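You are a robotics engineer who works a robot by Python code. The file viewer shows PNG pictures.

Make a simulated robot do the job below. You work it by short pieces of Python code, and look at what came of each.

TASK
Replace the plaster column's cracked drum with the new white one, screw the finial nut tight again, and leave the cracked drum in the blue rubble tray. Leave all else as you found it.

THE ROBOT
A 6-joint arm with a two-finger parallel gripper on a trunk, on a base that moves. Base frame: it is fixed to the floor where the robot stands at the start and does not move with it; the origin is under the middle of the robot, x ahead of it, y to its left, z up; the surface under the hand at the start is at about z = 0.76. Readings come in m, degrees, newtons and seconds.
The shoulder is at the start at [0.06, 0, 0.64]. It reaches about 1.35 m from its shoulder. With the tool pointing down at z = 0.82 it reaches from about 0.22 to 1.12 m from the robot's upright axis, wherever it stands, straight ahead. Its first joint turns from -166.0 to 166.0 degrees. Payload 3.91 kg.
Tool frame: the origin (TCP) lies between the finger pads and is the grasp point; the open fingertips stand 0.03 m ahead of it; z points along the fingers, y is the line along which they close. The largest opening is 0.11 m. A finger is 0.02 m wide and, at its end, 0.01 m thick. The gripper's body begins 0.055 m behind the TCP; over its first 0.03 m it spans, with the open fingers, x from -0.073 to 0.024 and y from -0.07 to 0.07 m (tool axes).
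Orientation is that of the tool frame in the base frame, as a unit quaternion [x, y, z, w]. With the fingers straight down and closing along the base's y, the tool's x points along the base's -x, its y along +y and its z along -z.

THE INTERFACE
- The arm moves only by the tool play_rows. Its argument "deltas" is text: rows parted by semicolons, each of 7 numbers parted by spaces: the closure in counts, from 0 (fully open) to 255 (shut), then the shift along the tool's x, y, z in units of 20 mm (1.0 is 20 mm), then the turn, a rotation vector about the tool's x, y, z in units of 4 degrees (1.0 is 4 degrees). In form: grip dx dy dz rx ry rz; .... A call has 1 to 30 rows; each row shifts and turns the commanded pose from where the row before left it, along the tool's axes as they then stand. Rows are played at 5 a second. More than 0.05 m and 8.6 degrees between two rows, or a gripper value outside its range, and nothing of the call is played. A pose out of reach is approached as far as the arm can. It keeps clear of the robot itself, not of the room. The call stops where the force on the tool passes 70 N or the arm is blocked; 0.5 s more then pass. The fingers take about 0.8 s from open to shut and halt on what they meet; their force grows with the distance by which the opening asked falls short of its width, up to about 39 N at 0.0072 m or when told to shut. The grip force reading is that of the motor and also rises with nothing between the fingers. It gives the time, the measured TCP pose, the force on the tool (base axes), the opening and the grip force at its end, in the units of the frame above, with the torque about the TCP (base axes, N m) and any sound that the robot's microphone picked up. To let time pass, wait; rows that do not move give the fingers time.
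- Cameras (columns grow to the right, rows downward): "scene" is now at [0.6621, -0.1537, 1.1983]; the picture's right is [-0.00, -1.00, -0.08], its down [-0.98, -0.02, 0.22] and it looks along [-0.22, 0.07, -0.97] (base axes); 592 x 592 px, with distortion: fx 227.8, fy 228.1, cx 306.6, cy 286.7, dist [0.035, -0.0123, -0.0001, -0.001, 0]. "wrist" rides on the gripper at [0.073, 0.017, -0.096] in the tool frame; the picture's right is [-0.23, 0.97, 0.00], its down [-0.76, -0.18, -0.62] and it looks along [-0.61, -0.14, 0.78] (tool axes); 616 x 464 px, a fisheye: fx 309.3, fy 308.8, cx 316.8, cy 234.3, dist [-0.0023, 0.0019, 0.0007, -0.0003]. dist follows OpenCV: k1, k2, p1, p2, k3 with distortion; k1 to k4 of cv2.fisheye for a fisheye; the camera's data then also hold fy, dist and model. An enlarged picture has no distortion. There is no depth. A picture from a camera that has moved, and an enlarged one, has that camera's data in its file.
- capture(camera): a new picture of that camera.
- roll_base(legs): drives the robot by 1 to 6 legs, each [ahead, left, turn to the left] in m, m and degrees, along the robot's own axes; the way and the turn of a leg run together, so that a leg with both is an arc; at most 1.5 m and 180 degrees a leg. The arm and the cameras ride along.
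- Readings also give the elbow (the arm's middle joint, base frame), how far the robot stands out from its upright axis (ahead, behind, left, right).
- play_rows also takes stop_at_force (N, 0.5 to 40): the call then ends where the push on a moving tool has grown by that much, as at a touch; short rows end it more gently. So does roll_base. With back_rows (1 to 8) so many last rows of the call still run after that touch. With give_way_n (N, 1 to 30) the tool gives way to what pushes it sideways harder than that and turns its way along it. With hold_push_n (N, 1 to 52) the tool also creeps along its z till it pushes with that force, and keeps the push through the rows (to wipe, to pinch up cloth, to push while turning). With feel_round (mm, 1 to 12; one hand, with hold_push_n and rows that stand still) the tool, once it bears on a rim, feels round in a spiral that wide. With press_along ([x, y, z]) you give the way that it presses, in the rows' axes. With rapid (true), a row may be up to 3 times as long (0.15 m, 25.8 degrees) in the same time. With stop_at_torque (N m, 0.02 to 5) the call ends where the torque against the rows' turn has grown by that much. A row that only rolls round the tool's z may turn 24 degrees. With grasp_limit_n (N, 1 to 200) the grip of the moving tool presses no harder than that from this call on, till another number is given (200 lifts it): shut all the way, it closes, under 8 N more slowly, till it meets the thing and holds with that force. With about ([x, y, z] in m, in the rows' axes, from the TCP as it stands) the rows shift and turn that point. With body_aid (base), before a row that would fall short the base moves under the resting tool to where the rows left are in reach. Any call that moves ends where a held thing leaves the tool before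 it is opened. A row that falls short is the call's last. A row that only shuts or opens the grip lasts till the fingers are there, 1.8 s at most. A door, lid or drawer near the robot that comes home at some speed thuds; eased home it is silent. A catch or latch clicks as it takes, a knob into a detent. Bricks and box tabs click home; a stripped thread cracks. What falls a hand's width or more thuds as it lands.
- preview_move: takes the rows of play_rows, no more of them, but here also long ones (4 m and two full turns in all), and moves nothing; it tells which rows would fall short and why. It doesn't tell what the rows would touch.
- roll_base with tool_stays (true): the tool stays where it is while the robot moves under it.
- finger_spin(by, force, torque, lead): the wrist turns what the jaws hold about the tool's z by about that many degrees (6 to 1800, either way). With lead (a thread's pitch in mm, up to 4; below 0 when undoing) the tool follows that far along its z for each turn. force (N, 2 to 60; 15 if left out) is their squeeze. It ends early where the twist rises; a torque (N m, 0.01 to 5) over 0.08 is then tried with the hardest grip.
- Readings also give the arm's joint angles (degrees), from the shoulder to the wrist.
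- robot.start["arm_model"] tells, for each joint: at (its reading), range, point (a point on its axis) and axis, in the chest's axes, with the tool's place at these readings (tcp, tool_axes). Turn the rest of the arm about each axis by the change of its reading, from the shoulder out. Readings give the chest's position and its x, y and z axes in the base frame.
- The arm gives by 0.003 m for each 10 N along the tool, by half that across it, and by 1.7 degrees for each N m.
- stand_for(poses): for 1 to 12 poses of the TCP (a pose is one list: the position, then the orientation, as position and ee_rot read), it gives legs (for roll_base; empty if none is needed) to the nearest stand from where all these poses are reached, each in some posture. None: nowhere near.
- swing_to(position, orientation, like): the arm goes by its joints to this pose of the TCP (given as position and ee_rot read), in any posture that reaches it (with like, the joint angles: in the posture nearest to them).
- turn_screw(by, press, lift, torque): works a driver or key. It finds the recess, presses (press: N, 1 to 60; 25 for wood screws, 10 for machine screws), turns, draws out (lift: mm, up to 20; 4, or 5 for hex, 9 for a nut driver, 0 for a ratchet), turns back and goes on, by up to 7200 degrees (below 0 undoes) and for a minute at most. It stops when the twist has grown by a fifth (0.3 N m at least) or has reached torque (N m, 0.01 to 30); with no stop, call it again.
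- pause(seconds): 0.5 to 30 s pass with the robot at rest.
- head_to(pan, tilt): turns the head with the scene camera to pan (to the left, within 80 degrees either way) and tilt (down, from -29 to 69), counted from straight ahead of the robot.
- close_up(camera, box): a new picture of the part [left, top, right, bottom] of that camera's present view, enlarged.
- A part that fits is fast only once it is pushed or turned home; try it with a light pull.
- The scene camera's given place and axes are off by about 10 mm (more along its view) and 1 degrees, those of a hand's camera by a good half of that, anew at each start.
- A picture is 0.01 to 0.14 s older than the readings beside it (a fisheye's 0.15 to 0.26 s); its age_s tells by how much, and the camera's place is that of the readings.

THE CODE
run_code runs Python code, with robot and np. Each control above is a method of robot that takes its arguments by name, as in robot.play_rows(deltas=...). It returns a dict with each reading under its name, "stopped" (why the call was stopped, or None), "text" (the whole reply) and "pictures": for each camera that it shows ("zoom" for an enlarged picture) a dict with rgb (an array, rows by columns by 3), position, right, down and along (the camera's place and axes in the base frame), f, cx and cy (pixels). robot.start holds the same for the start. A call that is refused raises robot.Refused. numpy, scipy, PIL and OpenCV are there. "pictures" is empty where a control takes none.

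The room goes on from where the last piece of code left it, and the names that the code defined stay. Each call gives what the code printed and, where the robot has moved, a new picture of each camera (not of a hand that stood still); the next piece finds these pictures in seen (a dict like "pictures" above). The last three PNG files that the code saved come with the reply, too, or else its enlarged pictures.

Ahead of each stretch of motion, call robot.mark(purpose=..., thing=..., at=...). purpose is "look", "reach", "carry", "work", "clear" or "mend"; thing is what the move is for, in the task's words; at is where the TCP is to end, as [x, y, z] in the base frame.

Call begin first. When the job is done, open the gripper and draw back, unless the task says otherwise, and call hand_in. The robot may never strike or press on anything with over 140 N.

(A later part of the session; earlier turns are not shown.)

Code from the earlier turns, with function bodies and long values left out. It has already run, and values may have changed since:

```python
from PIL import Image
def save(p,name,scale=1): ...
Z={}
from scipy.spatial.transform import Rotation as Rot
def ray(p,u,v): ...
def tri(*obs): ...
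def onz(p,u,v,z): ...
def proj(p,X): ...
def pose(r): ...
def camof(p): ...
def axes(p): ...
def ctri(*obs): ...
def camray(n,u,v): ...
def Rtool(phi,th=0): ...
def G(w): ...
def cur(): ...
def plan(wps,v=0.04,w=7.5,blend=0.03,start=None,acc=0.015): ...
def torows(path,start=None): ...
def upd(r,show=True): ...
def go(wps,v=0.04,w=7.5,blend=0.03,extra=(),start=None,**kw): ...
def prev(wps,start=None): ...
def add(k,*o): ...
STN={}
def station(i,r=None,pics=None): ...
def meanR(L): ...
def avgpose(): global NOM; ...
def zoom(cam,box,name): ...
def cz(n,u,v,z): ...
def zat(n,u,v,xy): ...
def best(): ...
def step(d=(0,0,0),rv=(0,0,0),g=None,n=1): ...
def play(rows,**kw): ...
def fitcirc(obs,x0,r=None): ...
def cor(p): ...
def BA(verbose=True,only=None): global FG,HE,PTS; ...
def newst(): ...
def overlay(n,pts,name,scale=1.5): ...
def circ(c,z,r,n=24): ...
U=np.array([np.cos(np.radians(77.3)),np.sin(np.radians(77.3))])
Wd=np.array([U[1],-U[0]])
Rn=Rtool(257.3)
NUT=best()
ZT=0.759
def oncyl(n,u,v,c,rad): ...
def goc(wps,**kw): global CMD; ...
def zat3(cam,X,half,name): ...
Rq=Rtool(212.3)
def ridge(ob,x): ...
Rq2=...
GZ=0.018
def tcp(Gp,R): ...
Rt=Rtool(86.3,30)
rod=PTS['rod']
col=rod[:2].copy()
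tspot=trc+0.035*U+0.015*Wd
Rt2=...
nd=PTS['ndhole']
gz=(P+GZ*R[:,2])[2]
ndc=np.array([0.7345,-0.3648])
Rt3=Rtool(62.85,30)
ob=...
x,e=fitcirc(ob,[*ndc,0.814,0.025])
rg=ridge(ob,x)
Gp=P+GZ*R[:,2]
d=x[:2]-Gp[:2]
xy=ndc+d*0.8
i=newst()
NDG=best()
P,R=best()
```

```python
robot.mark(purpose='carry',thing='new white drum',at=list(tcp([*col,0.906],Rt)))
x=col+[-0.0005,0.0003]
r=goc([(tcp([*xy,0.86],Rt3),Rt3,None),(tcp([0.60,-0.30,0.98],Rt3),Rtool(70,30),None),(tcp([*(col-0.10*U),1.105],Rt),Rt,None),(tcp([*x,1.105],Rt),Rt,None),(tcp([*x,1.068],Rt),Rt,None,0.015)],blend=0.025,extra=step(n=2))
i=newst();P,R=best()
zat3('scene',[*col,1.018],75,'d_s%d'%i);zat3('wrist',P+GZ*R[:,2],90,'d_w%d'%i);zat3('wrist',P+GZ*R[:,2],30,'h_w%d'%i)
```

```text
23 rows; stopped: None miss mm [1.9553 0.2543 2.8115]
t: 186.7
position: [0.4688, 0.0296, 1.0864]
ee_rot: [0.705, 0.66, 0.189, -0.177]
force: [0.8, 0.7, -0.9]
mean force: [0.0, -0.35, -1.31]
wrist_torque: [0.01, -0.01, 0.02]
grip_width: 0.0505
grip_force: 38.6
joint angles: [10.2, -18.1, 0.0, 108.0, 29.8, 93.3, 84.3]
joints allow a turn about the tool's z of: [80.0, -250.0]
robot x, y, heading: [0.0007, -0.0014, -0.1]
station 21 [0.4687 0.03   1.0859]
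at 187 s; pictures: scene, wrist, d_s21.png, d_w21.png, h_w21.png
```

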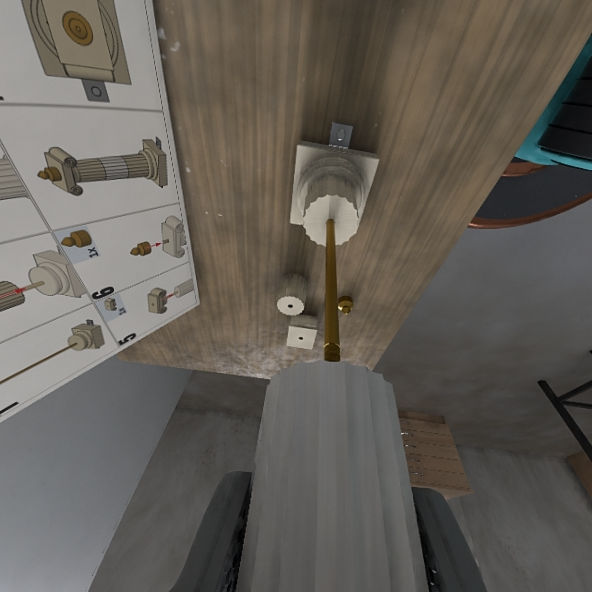

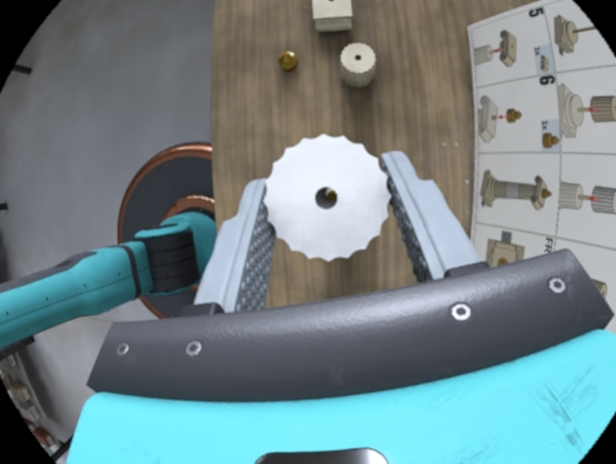

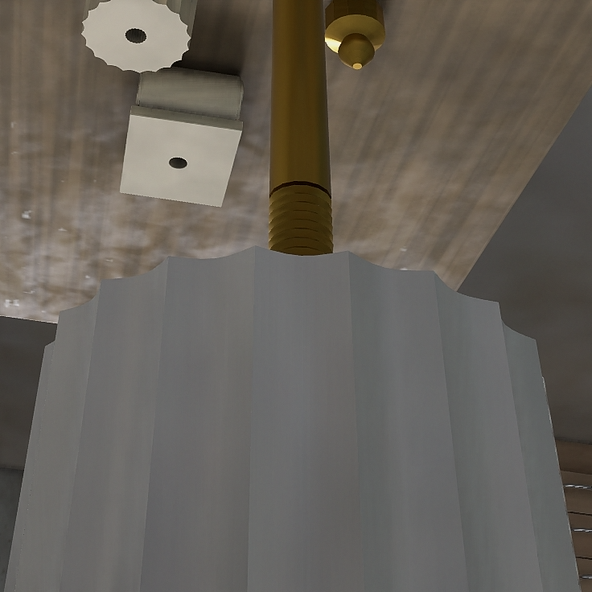

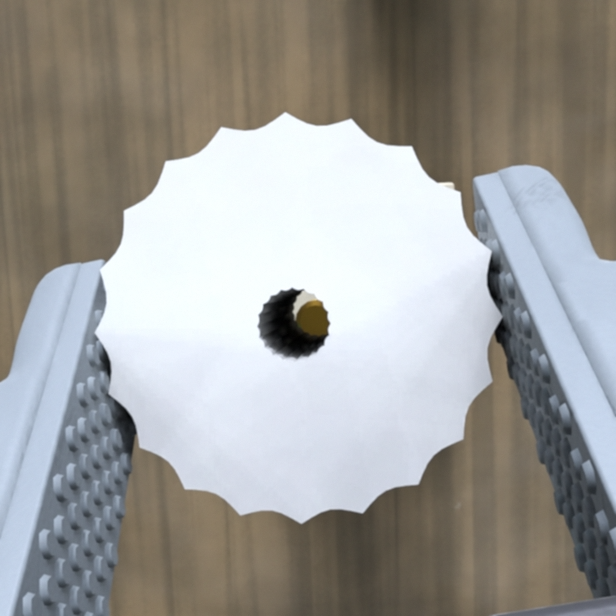

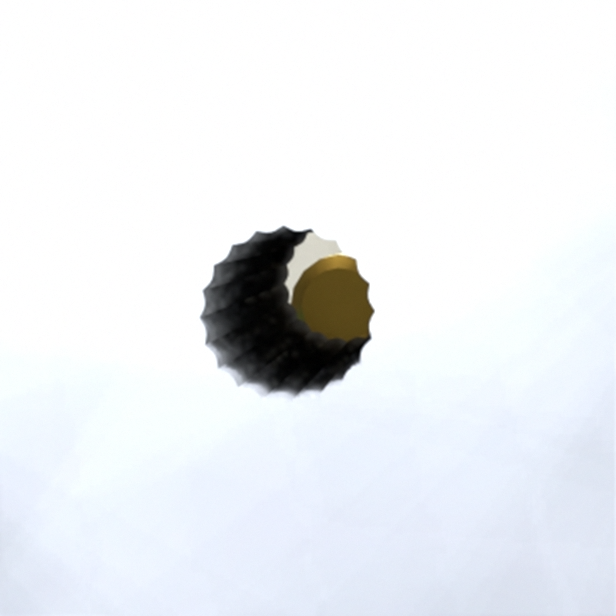

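```python
P,R=best();Gp=P+GZ*R[:,2];zt=Gp[2]+0.0112;zb=zt-0.0555
im=Image.fromarray(Z['h_w21']['rgb'].astype(np.uint8)).crop((190,210,390,410)).resize((800,800),Image.BICUBIC);im.save('x.png')
top=cz('h_w21',288,312,zt);bot=cz('h_w21',342,286,zb);rt=cz('h_w21',339,304,rod[2])
print('top',top,'bot',bot,'rod',rt,rod,'G',Gp)
ob=[('d_s21',u,v) for u,v in[(255,246),(349,252),(433,270),(499,302),(536,340),(168,256),(101,281),(59,313)]]
print(fitcirc(ob,[*col,zb],0.027)); print('rod scene',cz('d_s21',301,196,1.003),cz('d_s21',299,0,0.96), zat('d_s21',301,196,col))
print(np.degrees(Rot.from_matrix(R@Rt.T).as_rotvec()),np.degrees(Rot.from_matrix(NDG[1]@Rt3.T).as_rotvec()))
```

```text
top [0.4694 0.0394 1.0815] bot [0.4689 0.0392 1.026 ] rod [0.4677 0.0377 1.0152] [0.4679 0.038  1.0152] G [0.4693 0.0389 1.0703]
(array([0.469 , 0.0397, 1.0265]), array([ 0.0012, -0.1538,  0.0935,  0.0393, -0.0369,  0.1175, -0.0807,  0.0179]))
rod scene [0.4673 0.0394 1.003 ] [0.4672 0.0454 0.96  ] (np.float64(1.0039367405637767), np.float64(0.0005835529117374351))
[-0.0023 -0.0061 -0.0156] [0.0671 0.144  0.1298]
at 187 s; pictures: x.png
```

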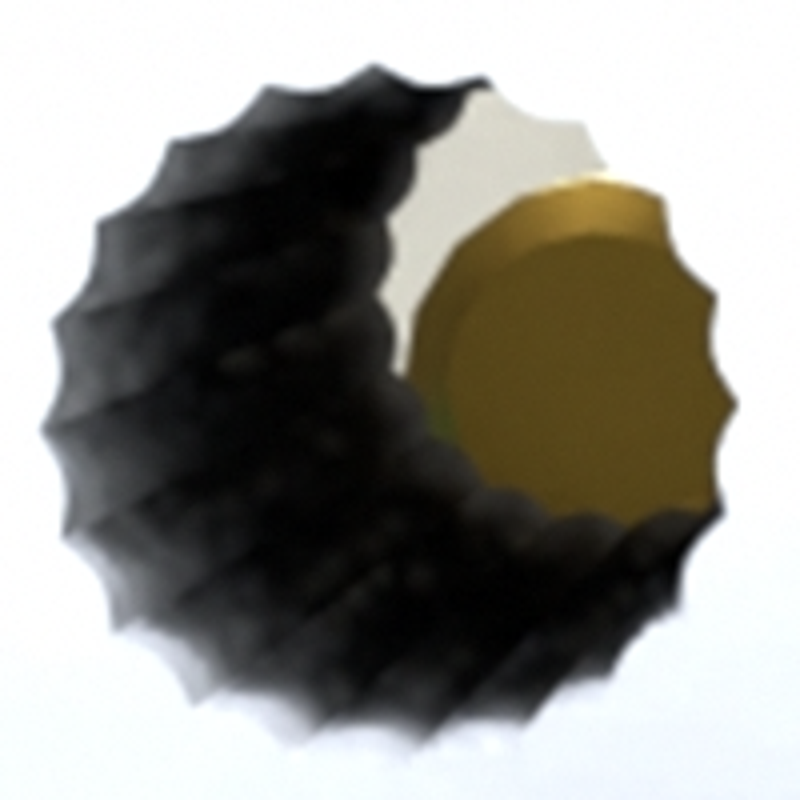

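```python
x=x+[-0.001,-0.0013]
r=goc([(tcp([*x,1.061],Rt),Rt,None,0.004)],extra=step(n=2))
i=newst();P,R=best();Gp=P+GZ*R[:,2];print(Gp)
zat3('scene',[*col,1.018],75,'d_s%d'%i);zat3('wrist',P+GZ*R[:,2],30,'h_w%d'%i)
Image.fromarray(Z['h_w%d'%i]['rgb'].astype(np.uint8)).crop((190,210,390,410)).resize((800,800),Image.BICUBIC).save('x.png')
```

```text
4 rows; stopped: None miss mm [1.5553 0.1543 2.2115]
t: 187.5
position: [0.4674, 0.0282, 1.0788]
ee_rot: [0.705, 0.66, 0.189, -0.177]
force: [0.5, 0.2, -1.1]
mean force: [0.44, 0.0, -0.98]
wrist_torque: [-0.04, -0.01, -0.01]
grip_width: 0.0505
grip_force: 38.8
joint angles: [10.5, -18.3, 0.0, 109.0, 29.8, 92.7, 83.7]
joints allow a turn about the tool's z of: [80.0, -250.0]
robot x, y, heading: [0.0007, -0.0014, -0.1]
station 22 [0.4673 0.0283 1.0782]
[0.4679 0.0373 1.0626]
at 188 s; pictures: scene, wrist, d_s22.png, h_w22.png, x.png
```

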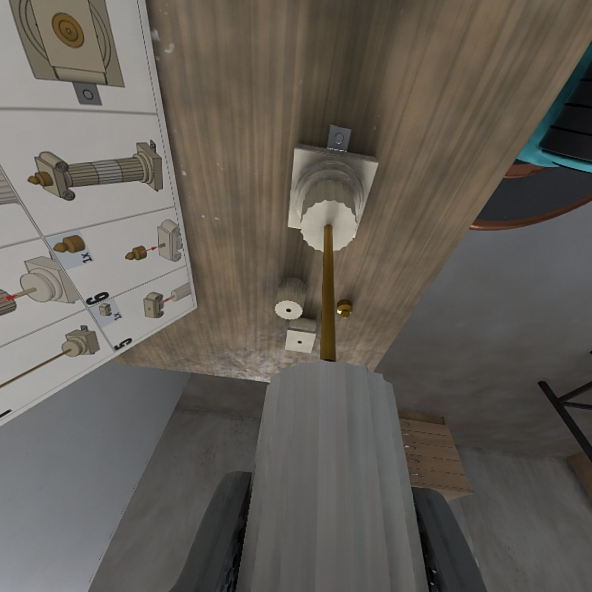

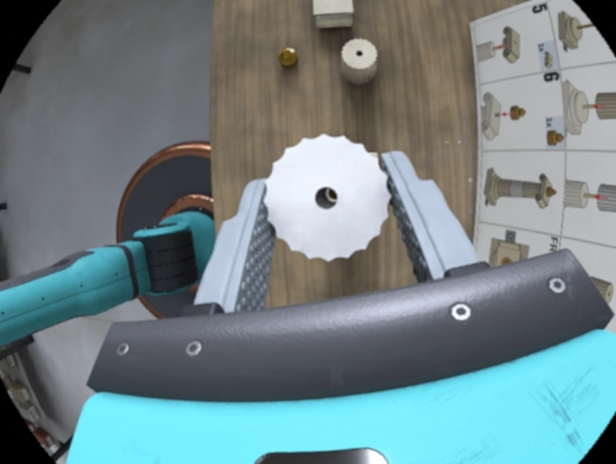

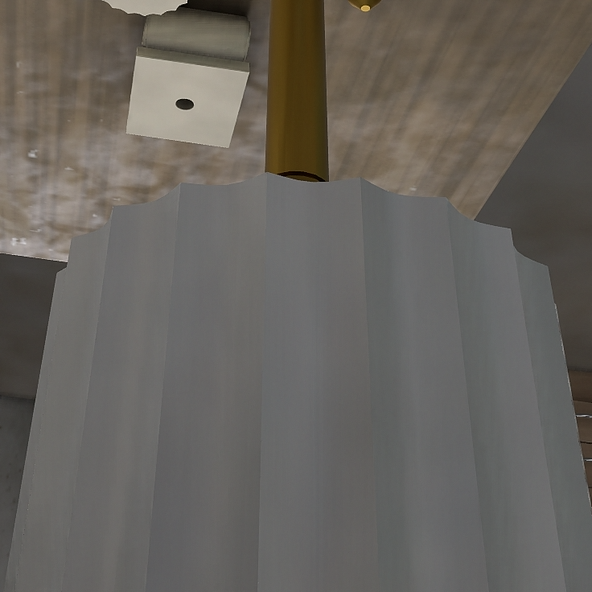

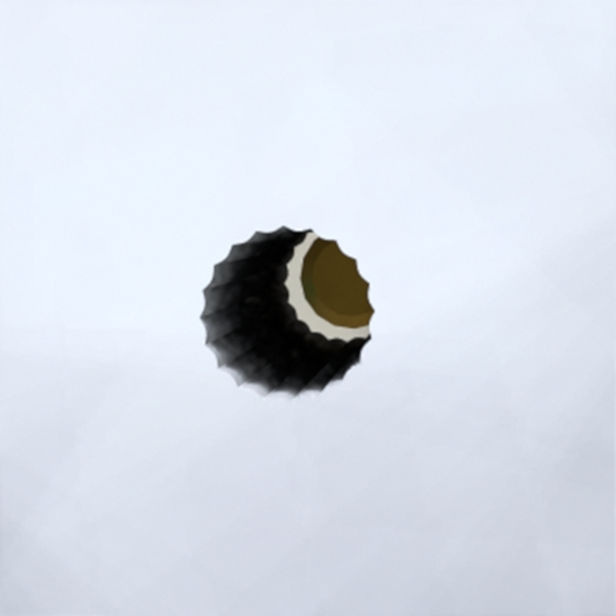

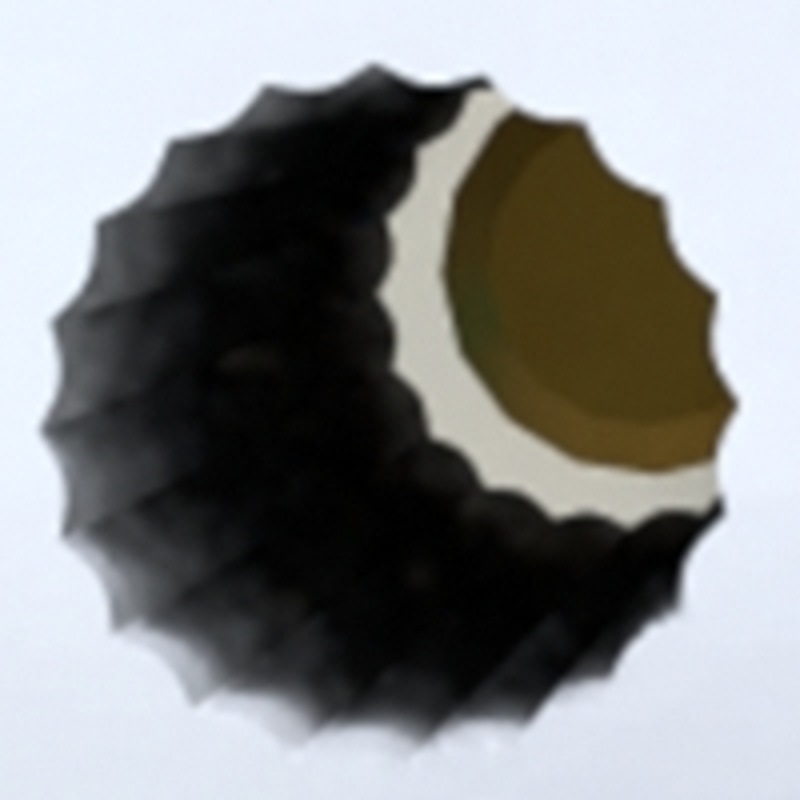

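```python
x=x+[0.0003,0.0003]
r=goc([(tcp([*x,1.045],Rt),Rt,None,0.004),(tcp([*(x+[0.0003,0.0003]),0.912],Rt),Rt,None,0.01),(tcp([*(x+[0.0003,0.0003]),0.899],Rt),Rt,None,0.002)],blend=0.003,stop_at_force=10)
i=newst();P,R=best();Gp=P+GZ*R[:,2];print(Gp)
zat3('scene',[*col,0.88],110,'d_s%d'%i);zat3('wrist',P+GZ*R[:,2],90,'d_w%d'%i)
```

```text
25 rows; stopped: stopped in row 25: the force on the tool changed by as much as was asked; the commanded pose now lies on the row's line, as far along as the tool got miss mm [0.9553 0.9543 7.1115]
t: 195.5
position: [0.4674, 0.0296, 0.9217]
ee_rot: [0.705, 0.66, 0.189, -0.177]
force: [0.0, -0.5, 0.7]
wrist_torque: [0.05, -0.03, -0.02]
grip_width: 0.0505
grip_force: 39.4
joint angles: [10.5, -17.1, 0.0, 124.6, 30.5, 78.2, 75.2]
joints allow a turn about the tool's z of: [90.0, -240.0]
robot x, y, heading: [0.0007, -0.0014, -0.1]
stopped in row 25: the force on the tool changed by as much as was asked; the commanded pose now lies on the row's line, as far along as the tool got
station 23 [0.4673 0.0287 0.9216]
[0.4679 0.0377 0.906 ]
at 196 s; pictures: scene, wrist, d_s23.png, d_w23.png
```

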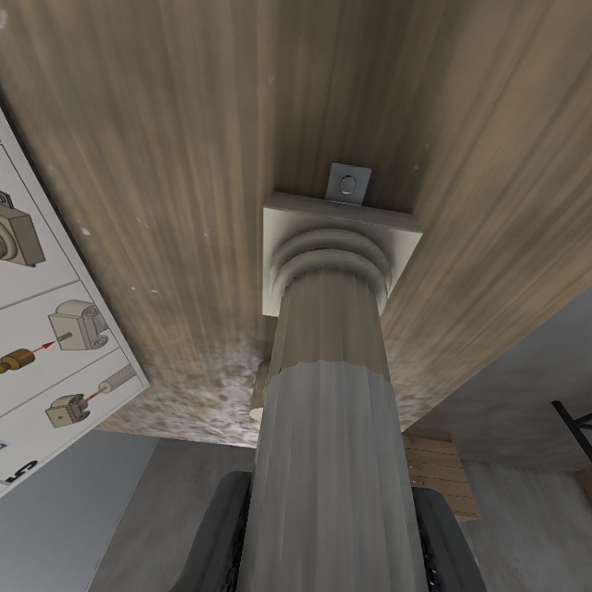

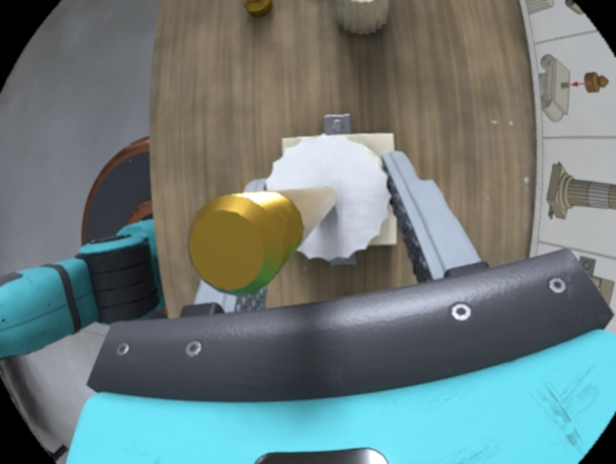

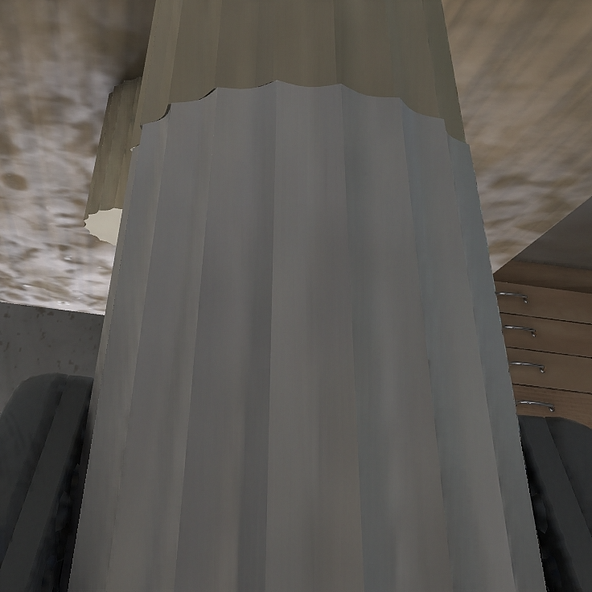

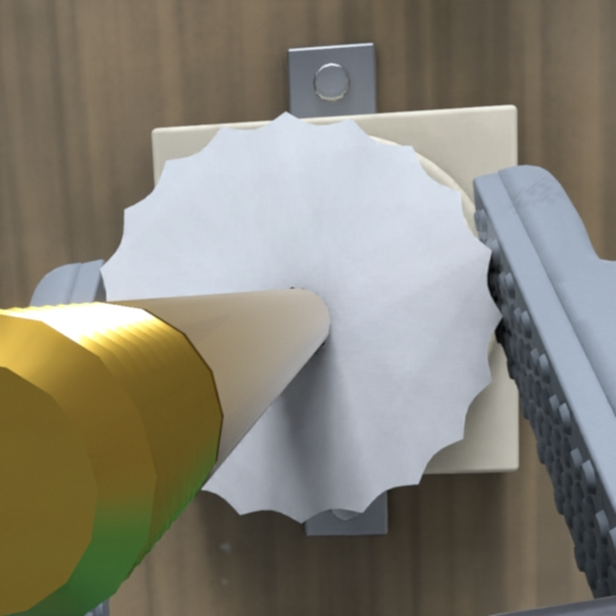

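```python
x=x+[0.0003,0.0003];CMD=(tcp([*x,Gp[2]],Rt),Rt)
robot.mark(purpose='clear',thing='new white drum',at=list(tcp([*col,1.08],Rt)))
play(step(g=G(0.066)))
td=np.array([0.5358,0.2024])
robot.mark(purpose='reach',thing='top drum',at=[*td,0.82])
r=goc([(tcp([*x,1.03],Rt),Rt,None),(tcp([*x,1.09],Rt),Rtool(92,25),None),([*(col+0.11*U+0.02*Wd),1.10],Rtool(115,12),None),([*td,1.01],Rtool(140,3),None),([*td,0.865],Rq2,None)],blend=0.025)
i=newst()
zat3('scene',[*td,0.80],110,'d_s%d'%i);zat3('wrist',[*td,0.81],70,'d_w%d'%i)
```

```text
stopped: None
t: 196.1
position: [0.4673, 0.0296, 0.9216]
ee_rot: [0.705, 0.66, 0.189, -0.177]
force: [-0.2, -0.7, 0.5]
mean force: [0.6, 0.45, 0.16]
wrist_torque: [0.02, -0.01, -0.01]
grip_width: 0.0655
grip_force: 0.0
joint angles: [10.5, -17.1, 0.0, 124.6, 30.5, 78.3, 75.3]
joints allow a turn about the tool's z of: [90.0, -240.0]
robot x, y, heading: [0.0007, -0.0014, -0.1]
18 rows; stopped: None miss mm [-0.6  0.  -0.4]
t: 200.4
position: [0.5352, 0.2024, 0.8646]
ee_rot: [0.111, 0.994, -0.002, 0.001]
force: [0.1, -0.2, -0.7]
wrist_torque: [-0.01, -0.01, -0.01]
grip_width: 0.0655
grip_force: 0.1
joint angles: [-23.2, -5.4, 0.0, 117.5, -0.3, 67.8, 36.1]
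joints allow a turn about the tool's z of: [130.0, -200.0]
robot x, y, heading: [0.0007, -0.0014, -0.1]
station 24 [0.5353 0.2027 0.8641]
at 200 s; pictures: scene, wrist, d_s24.png, d_w24.png
```

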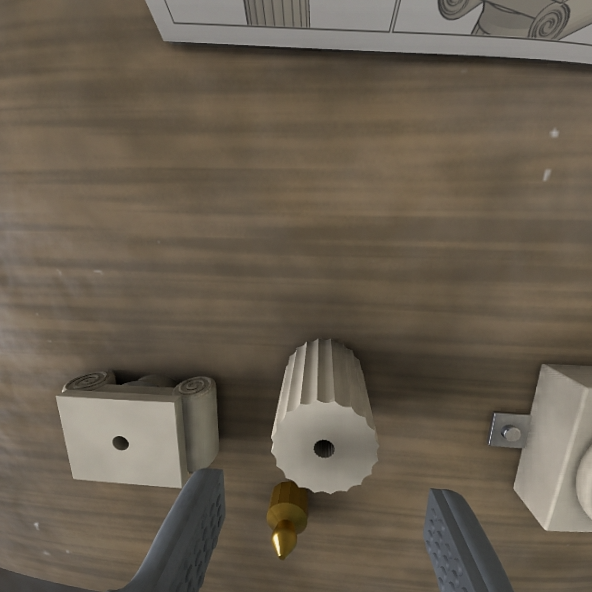

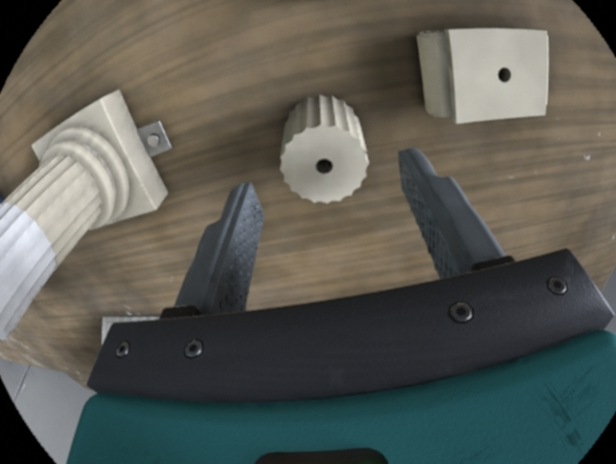

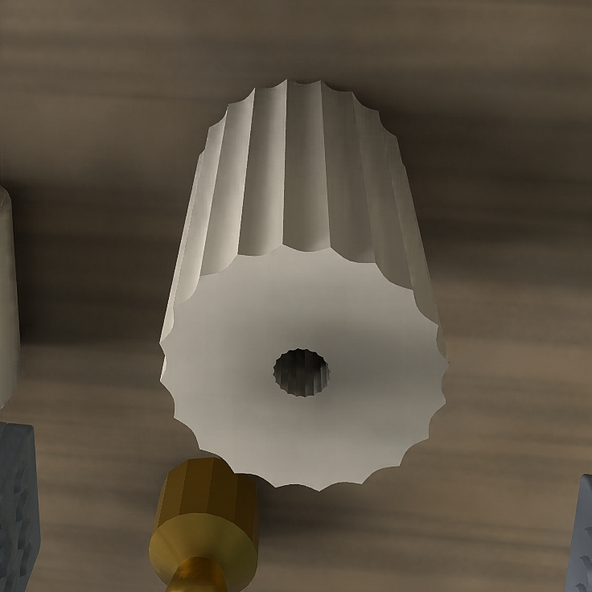

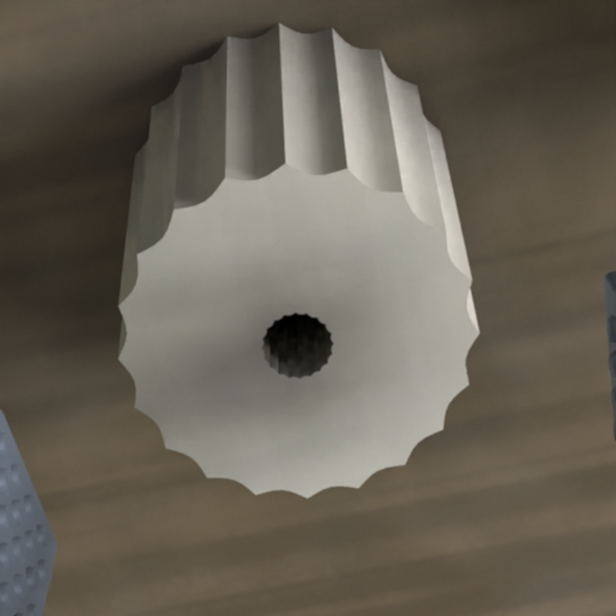

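```python
X,e=ctri(('d_s24',301.5,372),('d_w24',298,345));P,R=best();d=X[:2]-P[:2];print(X,e,d)
print('cap',ctri(('S24',120.5,443),('W24',504.5,75)),'nut',cz('S24',281,557.5,ZT+0.033),NUT[0])
assert np.linalg.norm(d)<0.004
xy=td+d*0.7
r=goc([([*xy,0.8195],Rq2,G(0.058))],v=0.015)
r=play(step(g=255),grasp_limit_n=30)
i=newst();P,R=best()
zat3('scene',[*P[:2],0.78],110,'d_s%d'%i);zat3('wrist',[*P[:2],0.805],90,'d_w%d'%i)
if 0.042<r['grip_width']<0.05:
    robot.mark(purpose='carry',thing='top drum',at=[*col,0.977])
    x=col+[-0.0003,0]
    r=goc([([*xy,0.88],Rq2,None),([*xy,1.01],Rtool(180),None),([*(col+0.09*U+0.02*Wd),1.118],Rtool(203),None),([*x,1.118],Rq,None),([*x,1.082],Rq,None,0.015)],blend=0.022,extra=step(n=2))
    i=newst();P,R=best()
    zat3('scene',[*col,1.018],75,'d_s%d'%i);zat3('wrist',[*col,1.05],100,'d_w%d'%i)
```

```text
[0.5353 0.2016 0.8145] [0.1, 0.1] [-0.     -0.0011]
cap (array([0.532 , 0.319 , 0.7915]), [0.1, 0.1]) nut [0.442  0.2457 0.792 ] [0.4427 0.2448 0.7943]
4 rows; stopped: None miss mm [-0.568   1.0462 -0.8   ]
t: 201.8
position: [0.5352, 0.2027, 0.8187]
ee_rot: [0.112, 0.994, 0.0, 0.0]
force: [0.4, 0.3, -0.3]
wrist_torque: [0.02, 0.0, -0.01]
grip_width: 0.0597
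grip_force: 0.1
joint angles: [-23.1, -3.9, 0.0, 121.0, 0.0, 62.7, 35.9]
joints allow a turn about the tool's z of: [130.0, -200.0]
robot x, y, heading: [0.0007, -0.0014, -0.1]
stopped: None
t: 202.7
position: [0.5356, 0.203, 0.8185]
ee_rot: [0.112, 0.994, 0.0, -0.001]
force: [-0.4, 1.4, 0.9]
mean force: [-0.08, 0.12, 0.38]
wrist_torque: [0.01, -0.12, 0.01]
grip_width: 0.047
grip_force: 27.5
joint angles: [-23.1, -3.8, 0.0, 121.0, 0.0, 62.8, 35.8]
joints allow a turn about the tool's z of: [130.0, -200.0]
robot x, y, heading: [0.0007, -0.0014, -0.1]
station 25 [0.5352 0.2031 0.8185]
17 rows; stopped: None miss mm [ 0.3745 -0.427  -1.1   ]
t: 206.2
position: [0.468, 0.0376, 1.0809]
ee_rot: [-0.279, 0.96, -0.002, -0.001]
force: [-0.1, 0.4, -1.3]
mean force: [-0.3, -0.24, -1.55]
wrist_torque: [-0.04, -0.02, 0.0]
grip_width: 0.047
grip_force: 27.1
joint angles: [-5.5, -17.7, 0.0, 105.3, -0.2, 92.4, -27.0]
joints allow a turn about the tool's z of: [200.0, -140.0]
robot x, y, heading: [0.0007, -0.0014, -0.1]
station 26 [0.4686 0.0379 1.0816]
at 206 s; pictures: scene, wrist, d_w25.png, d_s26.png, d_w26.png
```

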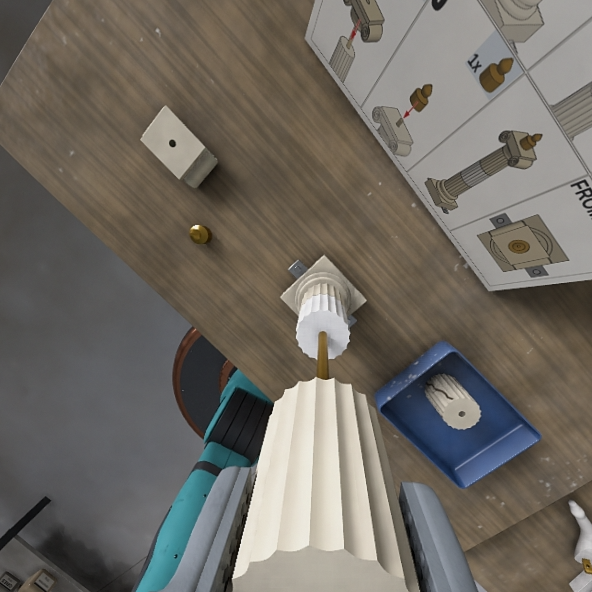

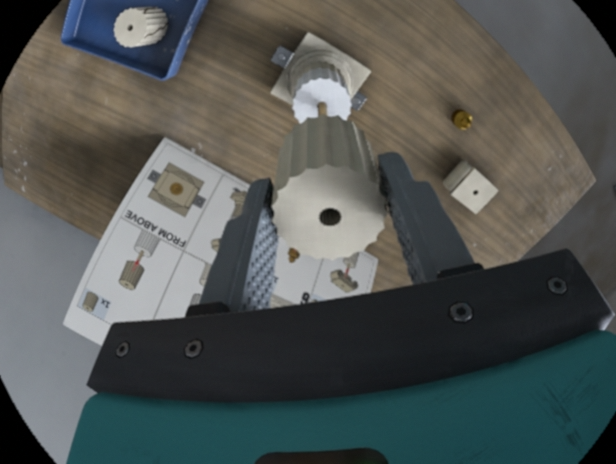

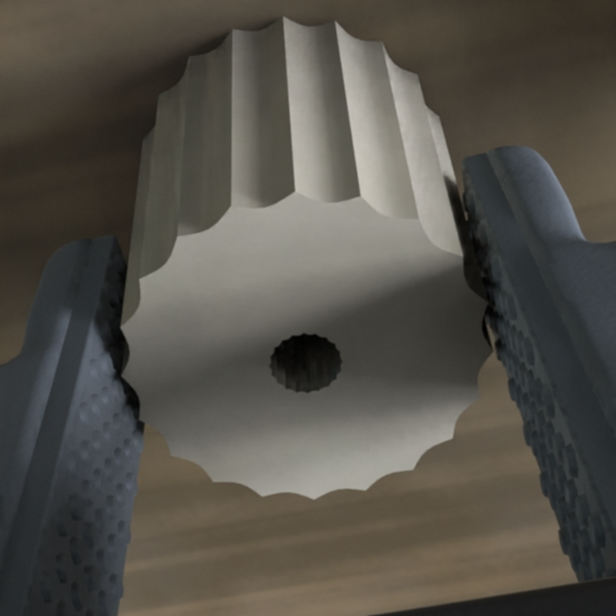

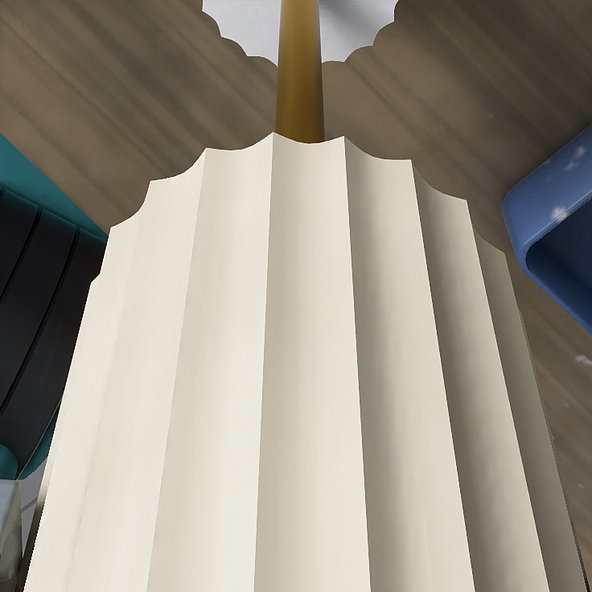

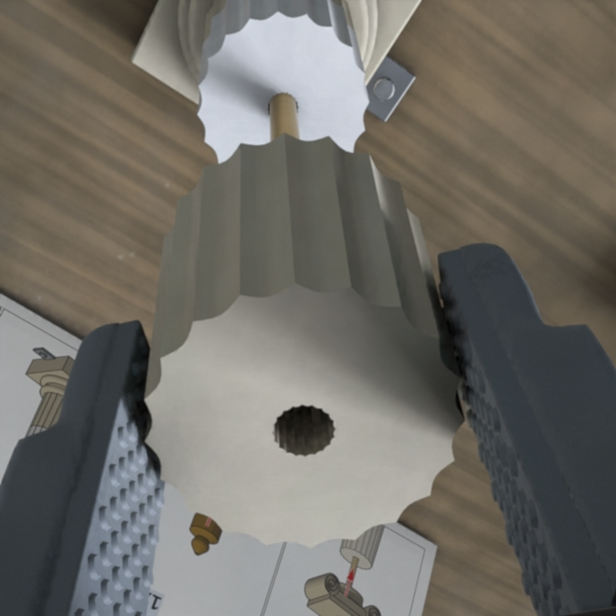

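```python
ob=[('d_s26',u,v) for u,v in[(273,132),(344,136),(411,160),(467,201),(206,148),(149,181),(111,227),(504,252)]]+[('d_w26',u,v) for u,v in[(286,134),(331,138),(370,156),(241,144),(203,168),(399,183)]]
xb,e=fitcirc(ob,[*col,1.02,0.025]);print('bottom',xb,e.round(2),ridge(ob,xb));print('fixed r',fitcirc(ob,[*col,1.02],0.025)[0])
P,R=best();print('top hole',cz('d_w26',304.5,430,P[2]-0.004))
for n,u,v in[('d_s26',300,120),('d_w26',285,128)]:
    z,e=zat(n,u,v,col);print(n,cz(n,u,v,z))
print('white drum hole',cz('d_w26',283,107,0.917),np.degrees(Rot.from_matrix(R@Rq.T).as_rotvec()))
```

```text
bottom [0.4689 0.0378 1.0229 0.0251] [ 0.02  0.01 -0.03 -0.03 -0.02  0.07 -0.03 -0.01 -0.09 -0.01 -0.03  0.04  0.08  0.02] 5.290642410125195
fixed r [0.4689 0.0378 1.0227]
top hole [0.4686 0.038  1.0776]
d_s26 [0.4682 0.0376 0.9796]
d_w26 [0.4681 0.0377 0.9334]
white drum hole [0.467 0.037 0.917] [-0.2147  0.0509  0.118 ]
at 206 s; pictures: none, as the robot has not moved
```

```python
x=x+[-0.001,0.0]
r=goc([([*x,1.078],Rq,None,0.002),([*x,1.065],Rq,None,0.003),([*(x+[0.0005,0]),0.982],Rq,None,0.01),([*(x+[0.0005,0]),0.969],Rq,None,0.002)],blend=0.002,stop_at_force=8)
i=newst();P,R=best()
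zat3('scene',[*col,0.925],90,'d_s%d'%i);zat3('wrist',[*col,0.97],100,'d_w%d'%i)
```

```text
23 rows; stopped: stopped in row 23: the force on the tool changed by as much as was asked; the commanded pose now lies on the row's line, as far along as the tool got miss mm [1.7745 0.673  6.6   ]
t: 212.8
position: [0.4689, 0.0387, 0.9756]
ee_rot: [-0.279, 0.96, -0.001, -0.001]
force: [1.5, -1.1, 0.7]
wrist_torque: [-0.07, -0.07, 0.0]
grip_width: 0.047
grip_force: 27.3
joint angles: [-5.4, -18.1, 0.0, 116.7, -0.1, 81.4, -27.0]
joints allow a turn about the tool's z of: [200.0, -140.0]
robot x, y, heading: [0.0007, -0.0014, -0.1]
stopped in row 23: the force on the tool changed by as much as was asked; the commanded pose now lies on the row's line, as far along as the tool got
station 27 [0.4679 0.0385 0.9755]
at 213 s; pictures: scene, wrist, d_s27.png, d_w27.png
```

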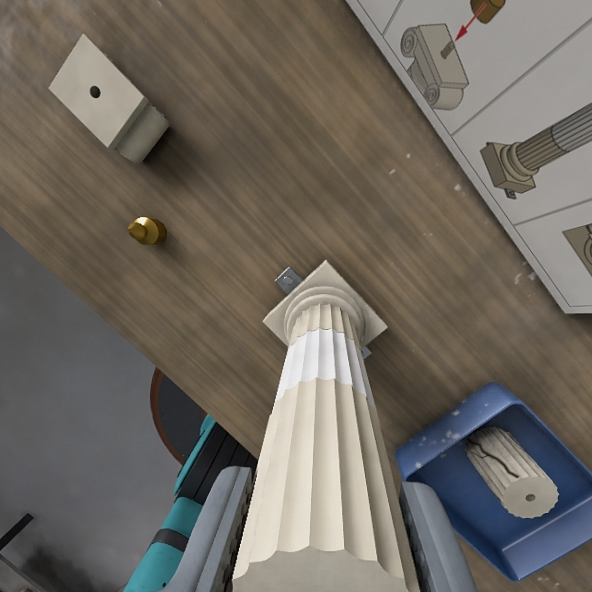

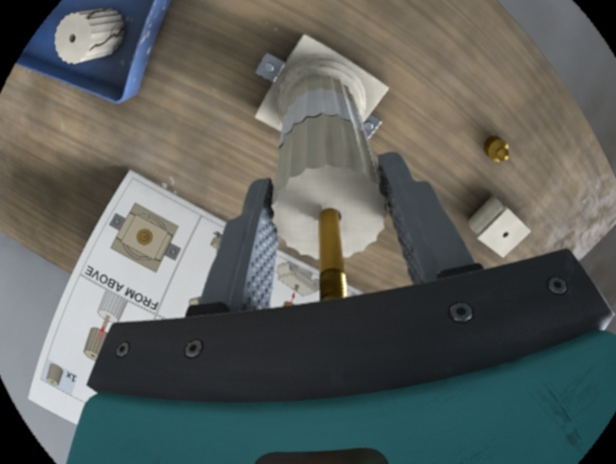

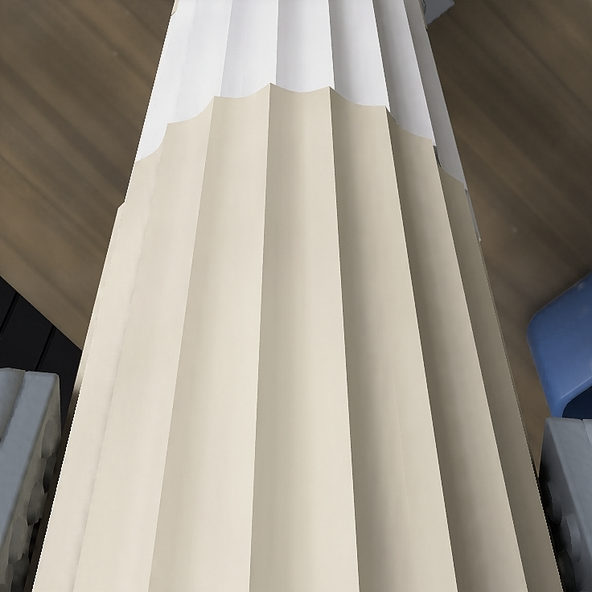

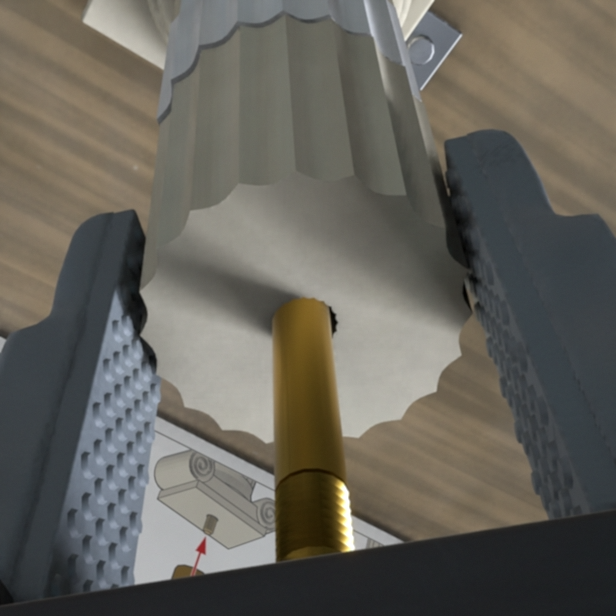

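```python
x=x+[0.0005,0];CMD=(np.array([*x,P[2]]),Rq)
robot.mark(purpose='clear',thing='top drum',at=[*col,1.07])
play(step(g=G(0.07)))
cp=np.array([0.5323,0.3200])
robot.mark(purpose='reach',thing='capital',at=[*cp,0.803])
r=goc([([*x,1.02],Rq,None),([*x,1.08],Rtool(216),None),([*(col+0.12*U),1.08],Rtool(230),G(0.075)),([*cp,0.94],Rtool(252),None),([*cp,0.84],Rn,None)],blend=0.025)
i=newst()
zat3('scene',[*cp,0.79],110,'c_s%d'%i);zat3('wrist',[*cp,0.79],85,'c_w%d'%i)
```

```text
stopped: None
t: 213.4
position: [0.4684, 0.0392, 0.9755]
ee_rot: [-0.28, 0.96, 0.0, -0.002]
force: [-0.8, 0.2, 0.5]
mean force: [0.56, -0.56, -0.2]
wrist_torque: [0.02, 0.02, 0.0]
grip_width: 0.0698
grip_force: 0.0
joint angles: [-5.5, -18.1, 0.0, 116.7, -0.1, 81.5, -26.9]
joints allow a turn about the tool's z of: [200.0, -140.0]
robot x, y, heading: [0.0007, -0.0014, -0.1]
16 rows; stopped: None miss mm [-1.   1.7 -0.6]
t: 217.9
position: [0.5313, 0.3217, 0.8394]
ee_rot: [-0.627, 0.779, -0.002, -0.003]
force: [0.3, -0.6, -0.7]
wrist_torque: [-0.05, 0.02, -0.03]
grip_width: 0.0761
grip_force: 0.1
joint angles: [-34.4, 0.5, 0.0, 114.0, -0.2, 65.5, -43.1]
joints allow a turn about the tool's z of: [210.0, -130.0]
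robot x, y, heading: [0.0007, -0.0014, -0.1]
station 28 [0.5318 0.3217 0.8397]
at 218 s; pictures: scene, wrist, c_s28.png, c_w28.png
```

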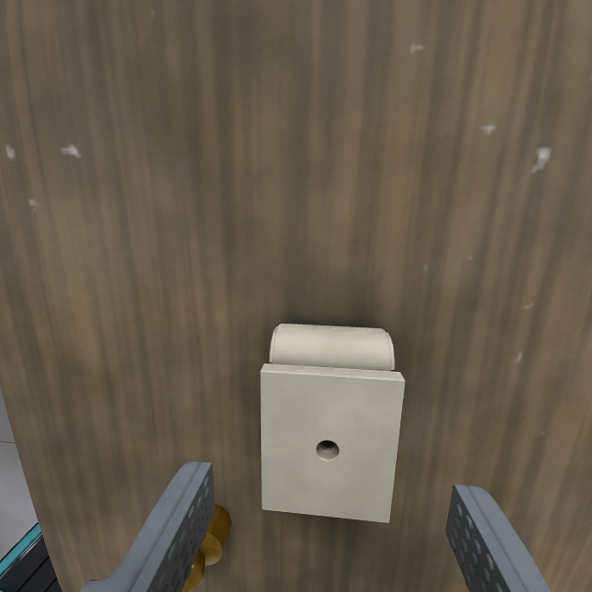

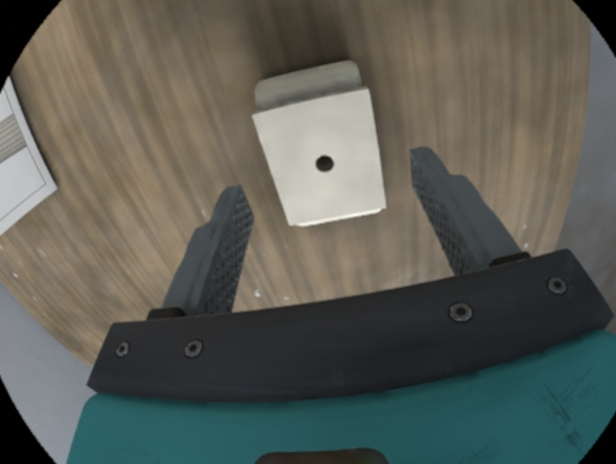

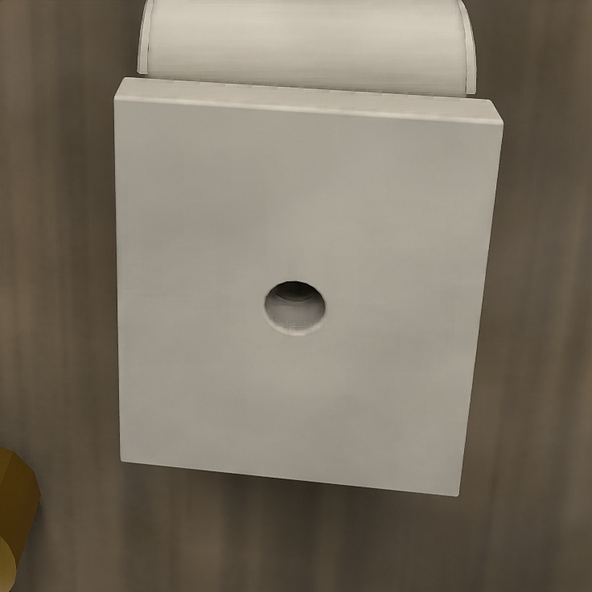

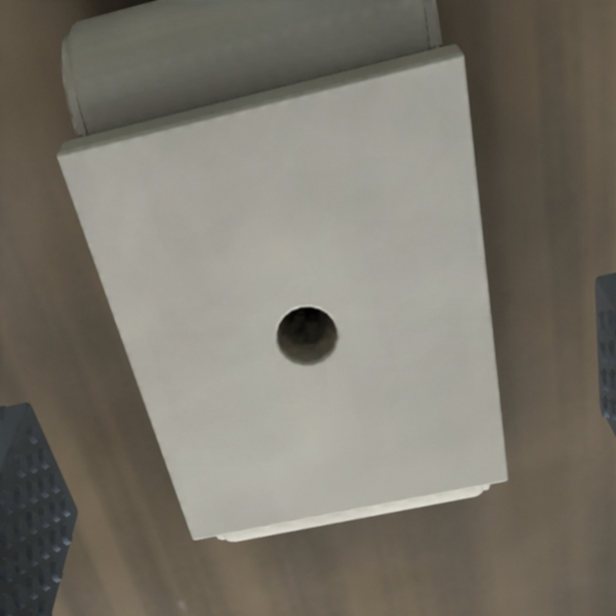

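```python
X,e=ctri(('c_s28',295,308),('c_w28',307.5,335));P,R=best();d=X[:2]-P[:2];print(X,e,d)
cs=[ctri(('c_w28',*a),('c_s28',*b))[0] for a,b in[((58,157),(458,496)),((194,541),(503,123)),((464,55),(121,460)),((507,480),(114,97))]];e=cs[1]-cs[0]+cs[3]-cs[2];print(np.array(cs),np.degrees(np.arctan2(e[1],e[0])))
assert np.linalg.norm(d)<0.004
xy=cp+d*0.7
r=goc([([*xy,0.803],Rn,G(0.068))],v=0.015)
r=play(step(g=255),grasp_limit_n=30)
i=newst();P,R=best();CAPG2=best()
zat3('scene',[*P[:2],0.791],130,'c_s%d'%i);zat3('wrist',[*P[:2],0.791],110,'c_w%d'%i)
if 0.052<r['grip_width']<0.059:
    robot.mark(purpose='carry',thing='capital',at=[*col,1.015])
    x=col+[-0.0004,0]
    r=goc([([*xy,0.95],Rn,None),([*(col+0.13*U),1.10],Rn,None),([*x,1.10],Rn,None),([*x,1.065],Rn,None,0.015)],blend=0.022,extra=step(n=2))
    i=newst();P,R=best()
    zat3('scene',[*col,1.02],140,'c_s%d'%i);zat3('wrist',[*col,1.04],125,'c_w%d'%i);zat3('scene',[*col,0.93],50,'b_s%d'%i)
```

```text
[0.5317 0.3196 0.7913] [0.1, 0.1] [-0.0001 -0.0021]
[[0.5513 0.2809 0.7913]
 [0.5661 0.3464 0.7916]
 [0.4972 0.2931 0.7911]
 [0.5122 0.3586 0.7912]] 77.20682783148142
4 rows; stopped: None miss mm [-0.2419 -0.7608  0.4   ]
t: 219.3
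position: [0.532, 0.3178, 0.8034]
ee_rot: [-0.626, 0.78, 0.001, 0.001]
force: [0.1, 0.4, -0.1]
wrist_torque: [0.01, 0.04, -0.01]
grip_width: 0.0683
grip_force: 0.1
joint angles: [-34.0, 1.7, 0.0, 116.8, 0.2, 61.3, -43.7]
joints allow a turn about the tool's z of: [210.0, -130.0]
robot x, y, heading: [0.0007, -0.0014, -0.1]
stopped: None
t: 220.0
position: [0.5321, 0.3176, 0.8032]
ee_rot: [-0.626, 0.78, 0.001, 0.0]
force: [-0.2, -0.2, 0.0]
mean force: [-0.16, -0.05, -0.02]
wrist_torque: [-0.02, -0.01, 0.0]
grip_width: 0.0557
grip_force: 28.3
joint angles: [-34.0, 1.8, 0.0, 116.8, 0.1, 61.5, -43.7]
joints allow a turn about the tool's z of: [210.0, -130.0]
robot x, y, heading: [0.0007, -0.0014, -0.1]
station 29 [0.5324 0.318  0.803 ]
19 rows; stopped: None miss mm [0.9745 0.773  2.1   ]
t: 224.6
position: [0.4685, 0.0388, 1.0671]
ee_rot: [-0.626, 0.78, 0.001, 0.0]
force: [0.4, -0.3, -0.4]
mean force: [-0.18, 0.09, -1.39]
wrist_torque: [-0.04, -0.01, 0.0]
grip_width: 0.0557
grip_force: 27.5
joint angles: [-5.4, -17.8, 0.0, 107.0, 0.1, 90.9, -72.2]
joints allow a turn about the tool's z of: [240.0, -100.0]
robot x, y, heading: [0.0007, -0.0014, -0.1]
station 30 [0.4688 0.0389 1.0665]
at 225 s; pictures: scene, wrist, c_s30.png, c_w30.png, b_s30.png
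```

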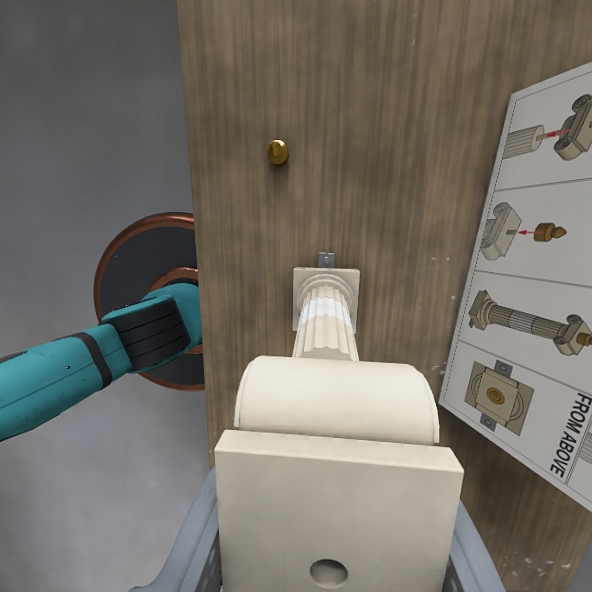

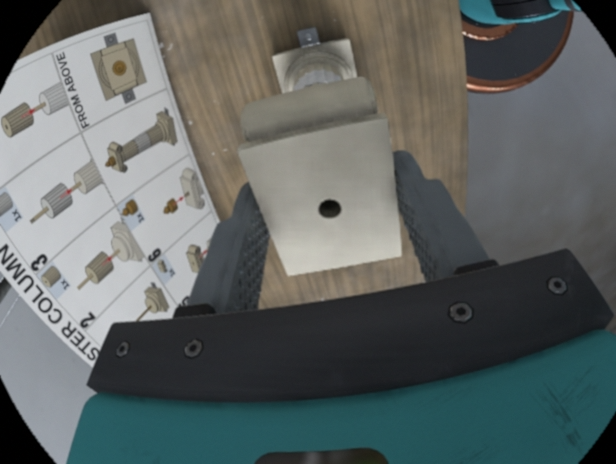

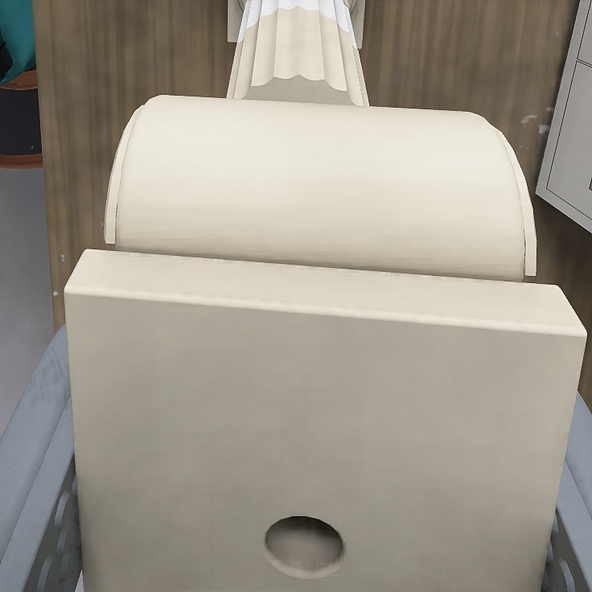

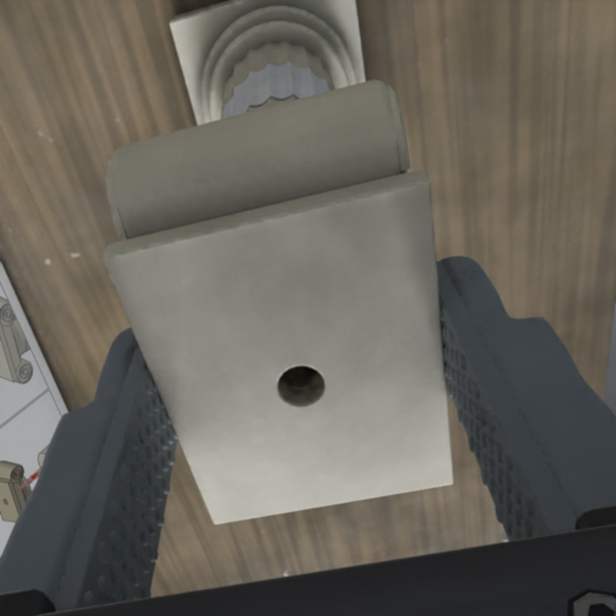

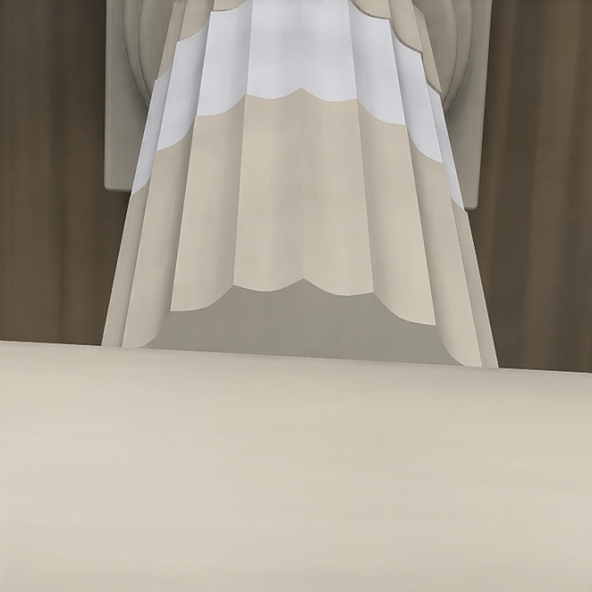

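```python
P,R=best()
X,e=ctri(('c_s30',304,547),('c_w30',301.5,385.5));print(X,e,R.T@(X-P))
print('wrist only',cz('c_w30',301.5,385.5,P[2]-0.0117),'ref9',STN[9]['R'].T@(cz('c_w9',301.5,315,STN[9]['P'][2]-0.0117)-STN[9]['P']))
ob=[('b_s30',u,v) for u,v in[(304,278),(233,284),(374,292),(170,311),(436,325)]];print('drum top',fitcirc(ob,[*col,0.9716],0.0228)[0],cz('b_s30',304,278,0.9716)[:2]-0.0228*U)
print(np.degrees(Rot.from_matrix(R@Rn.T).as_rotvec()),np.degrees(Rot.from_matrix(CAPG2[1]@Rn.T).as_rotvec()))
```

```text
[0.469  0.0401 1.0551] [0.1, 0.1] [-0.0012  0.      0.0113]
wrist only [0.469  0.0403 1.0548] ref9 [0.0005 0.0001 0.0117]
drum top [0.4681 0.038  0.9715] [0.4681 0.0381]
[0.0712 0.1535 0.2494] [0.0377 0.1756 0.225 ]
at 225 s; pictures: none, as the robot has not moved
```

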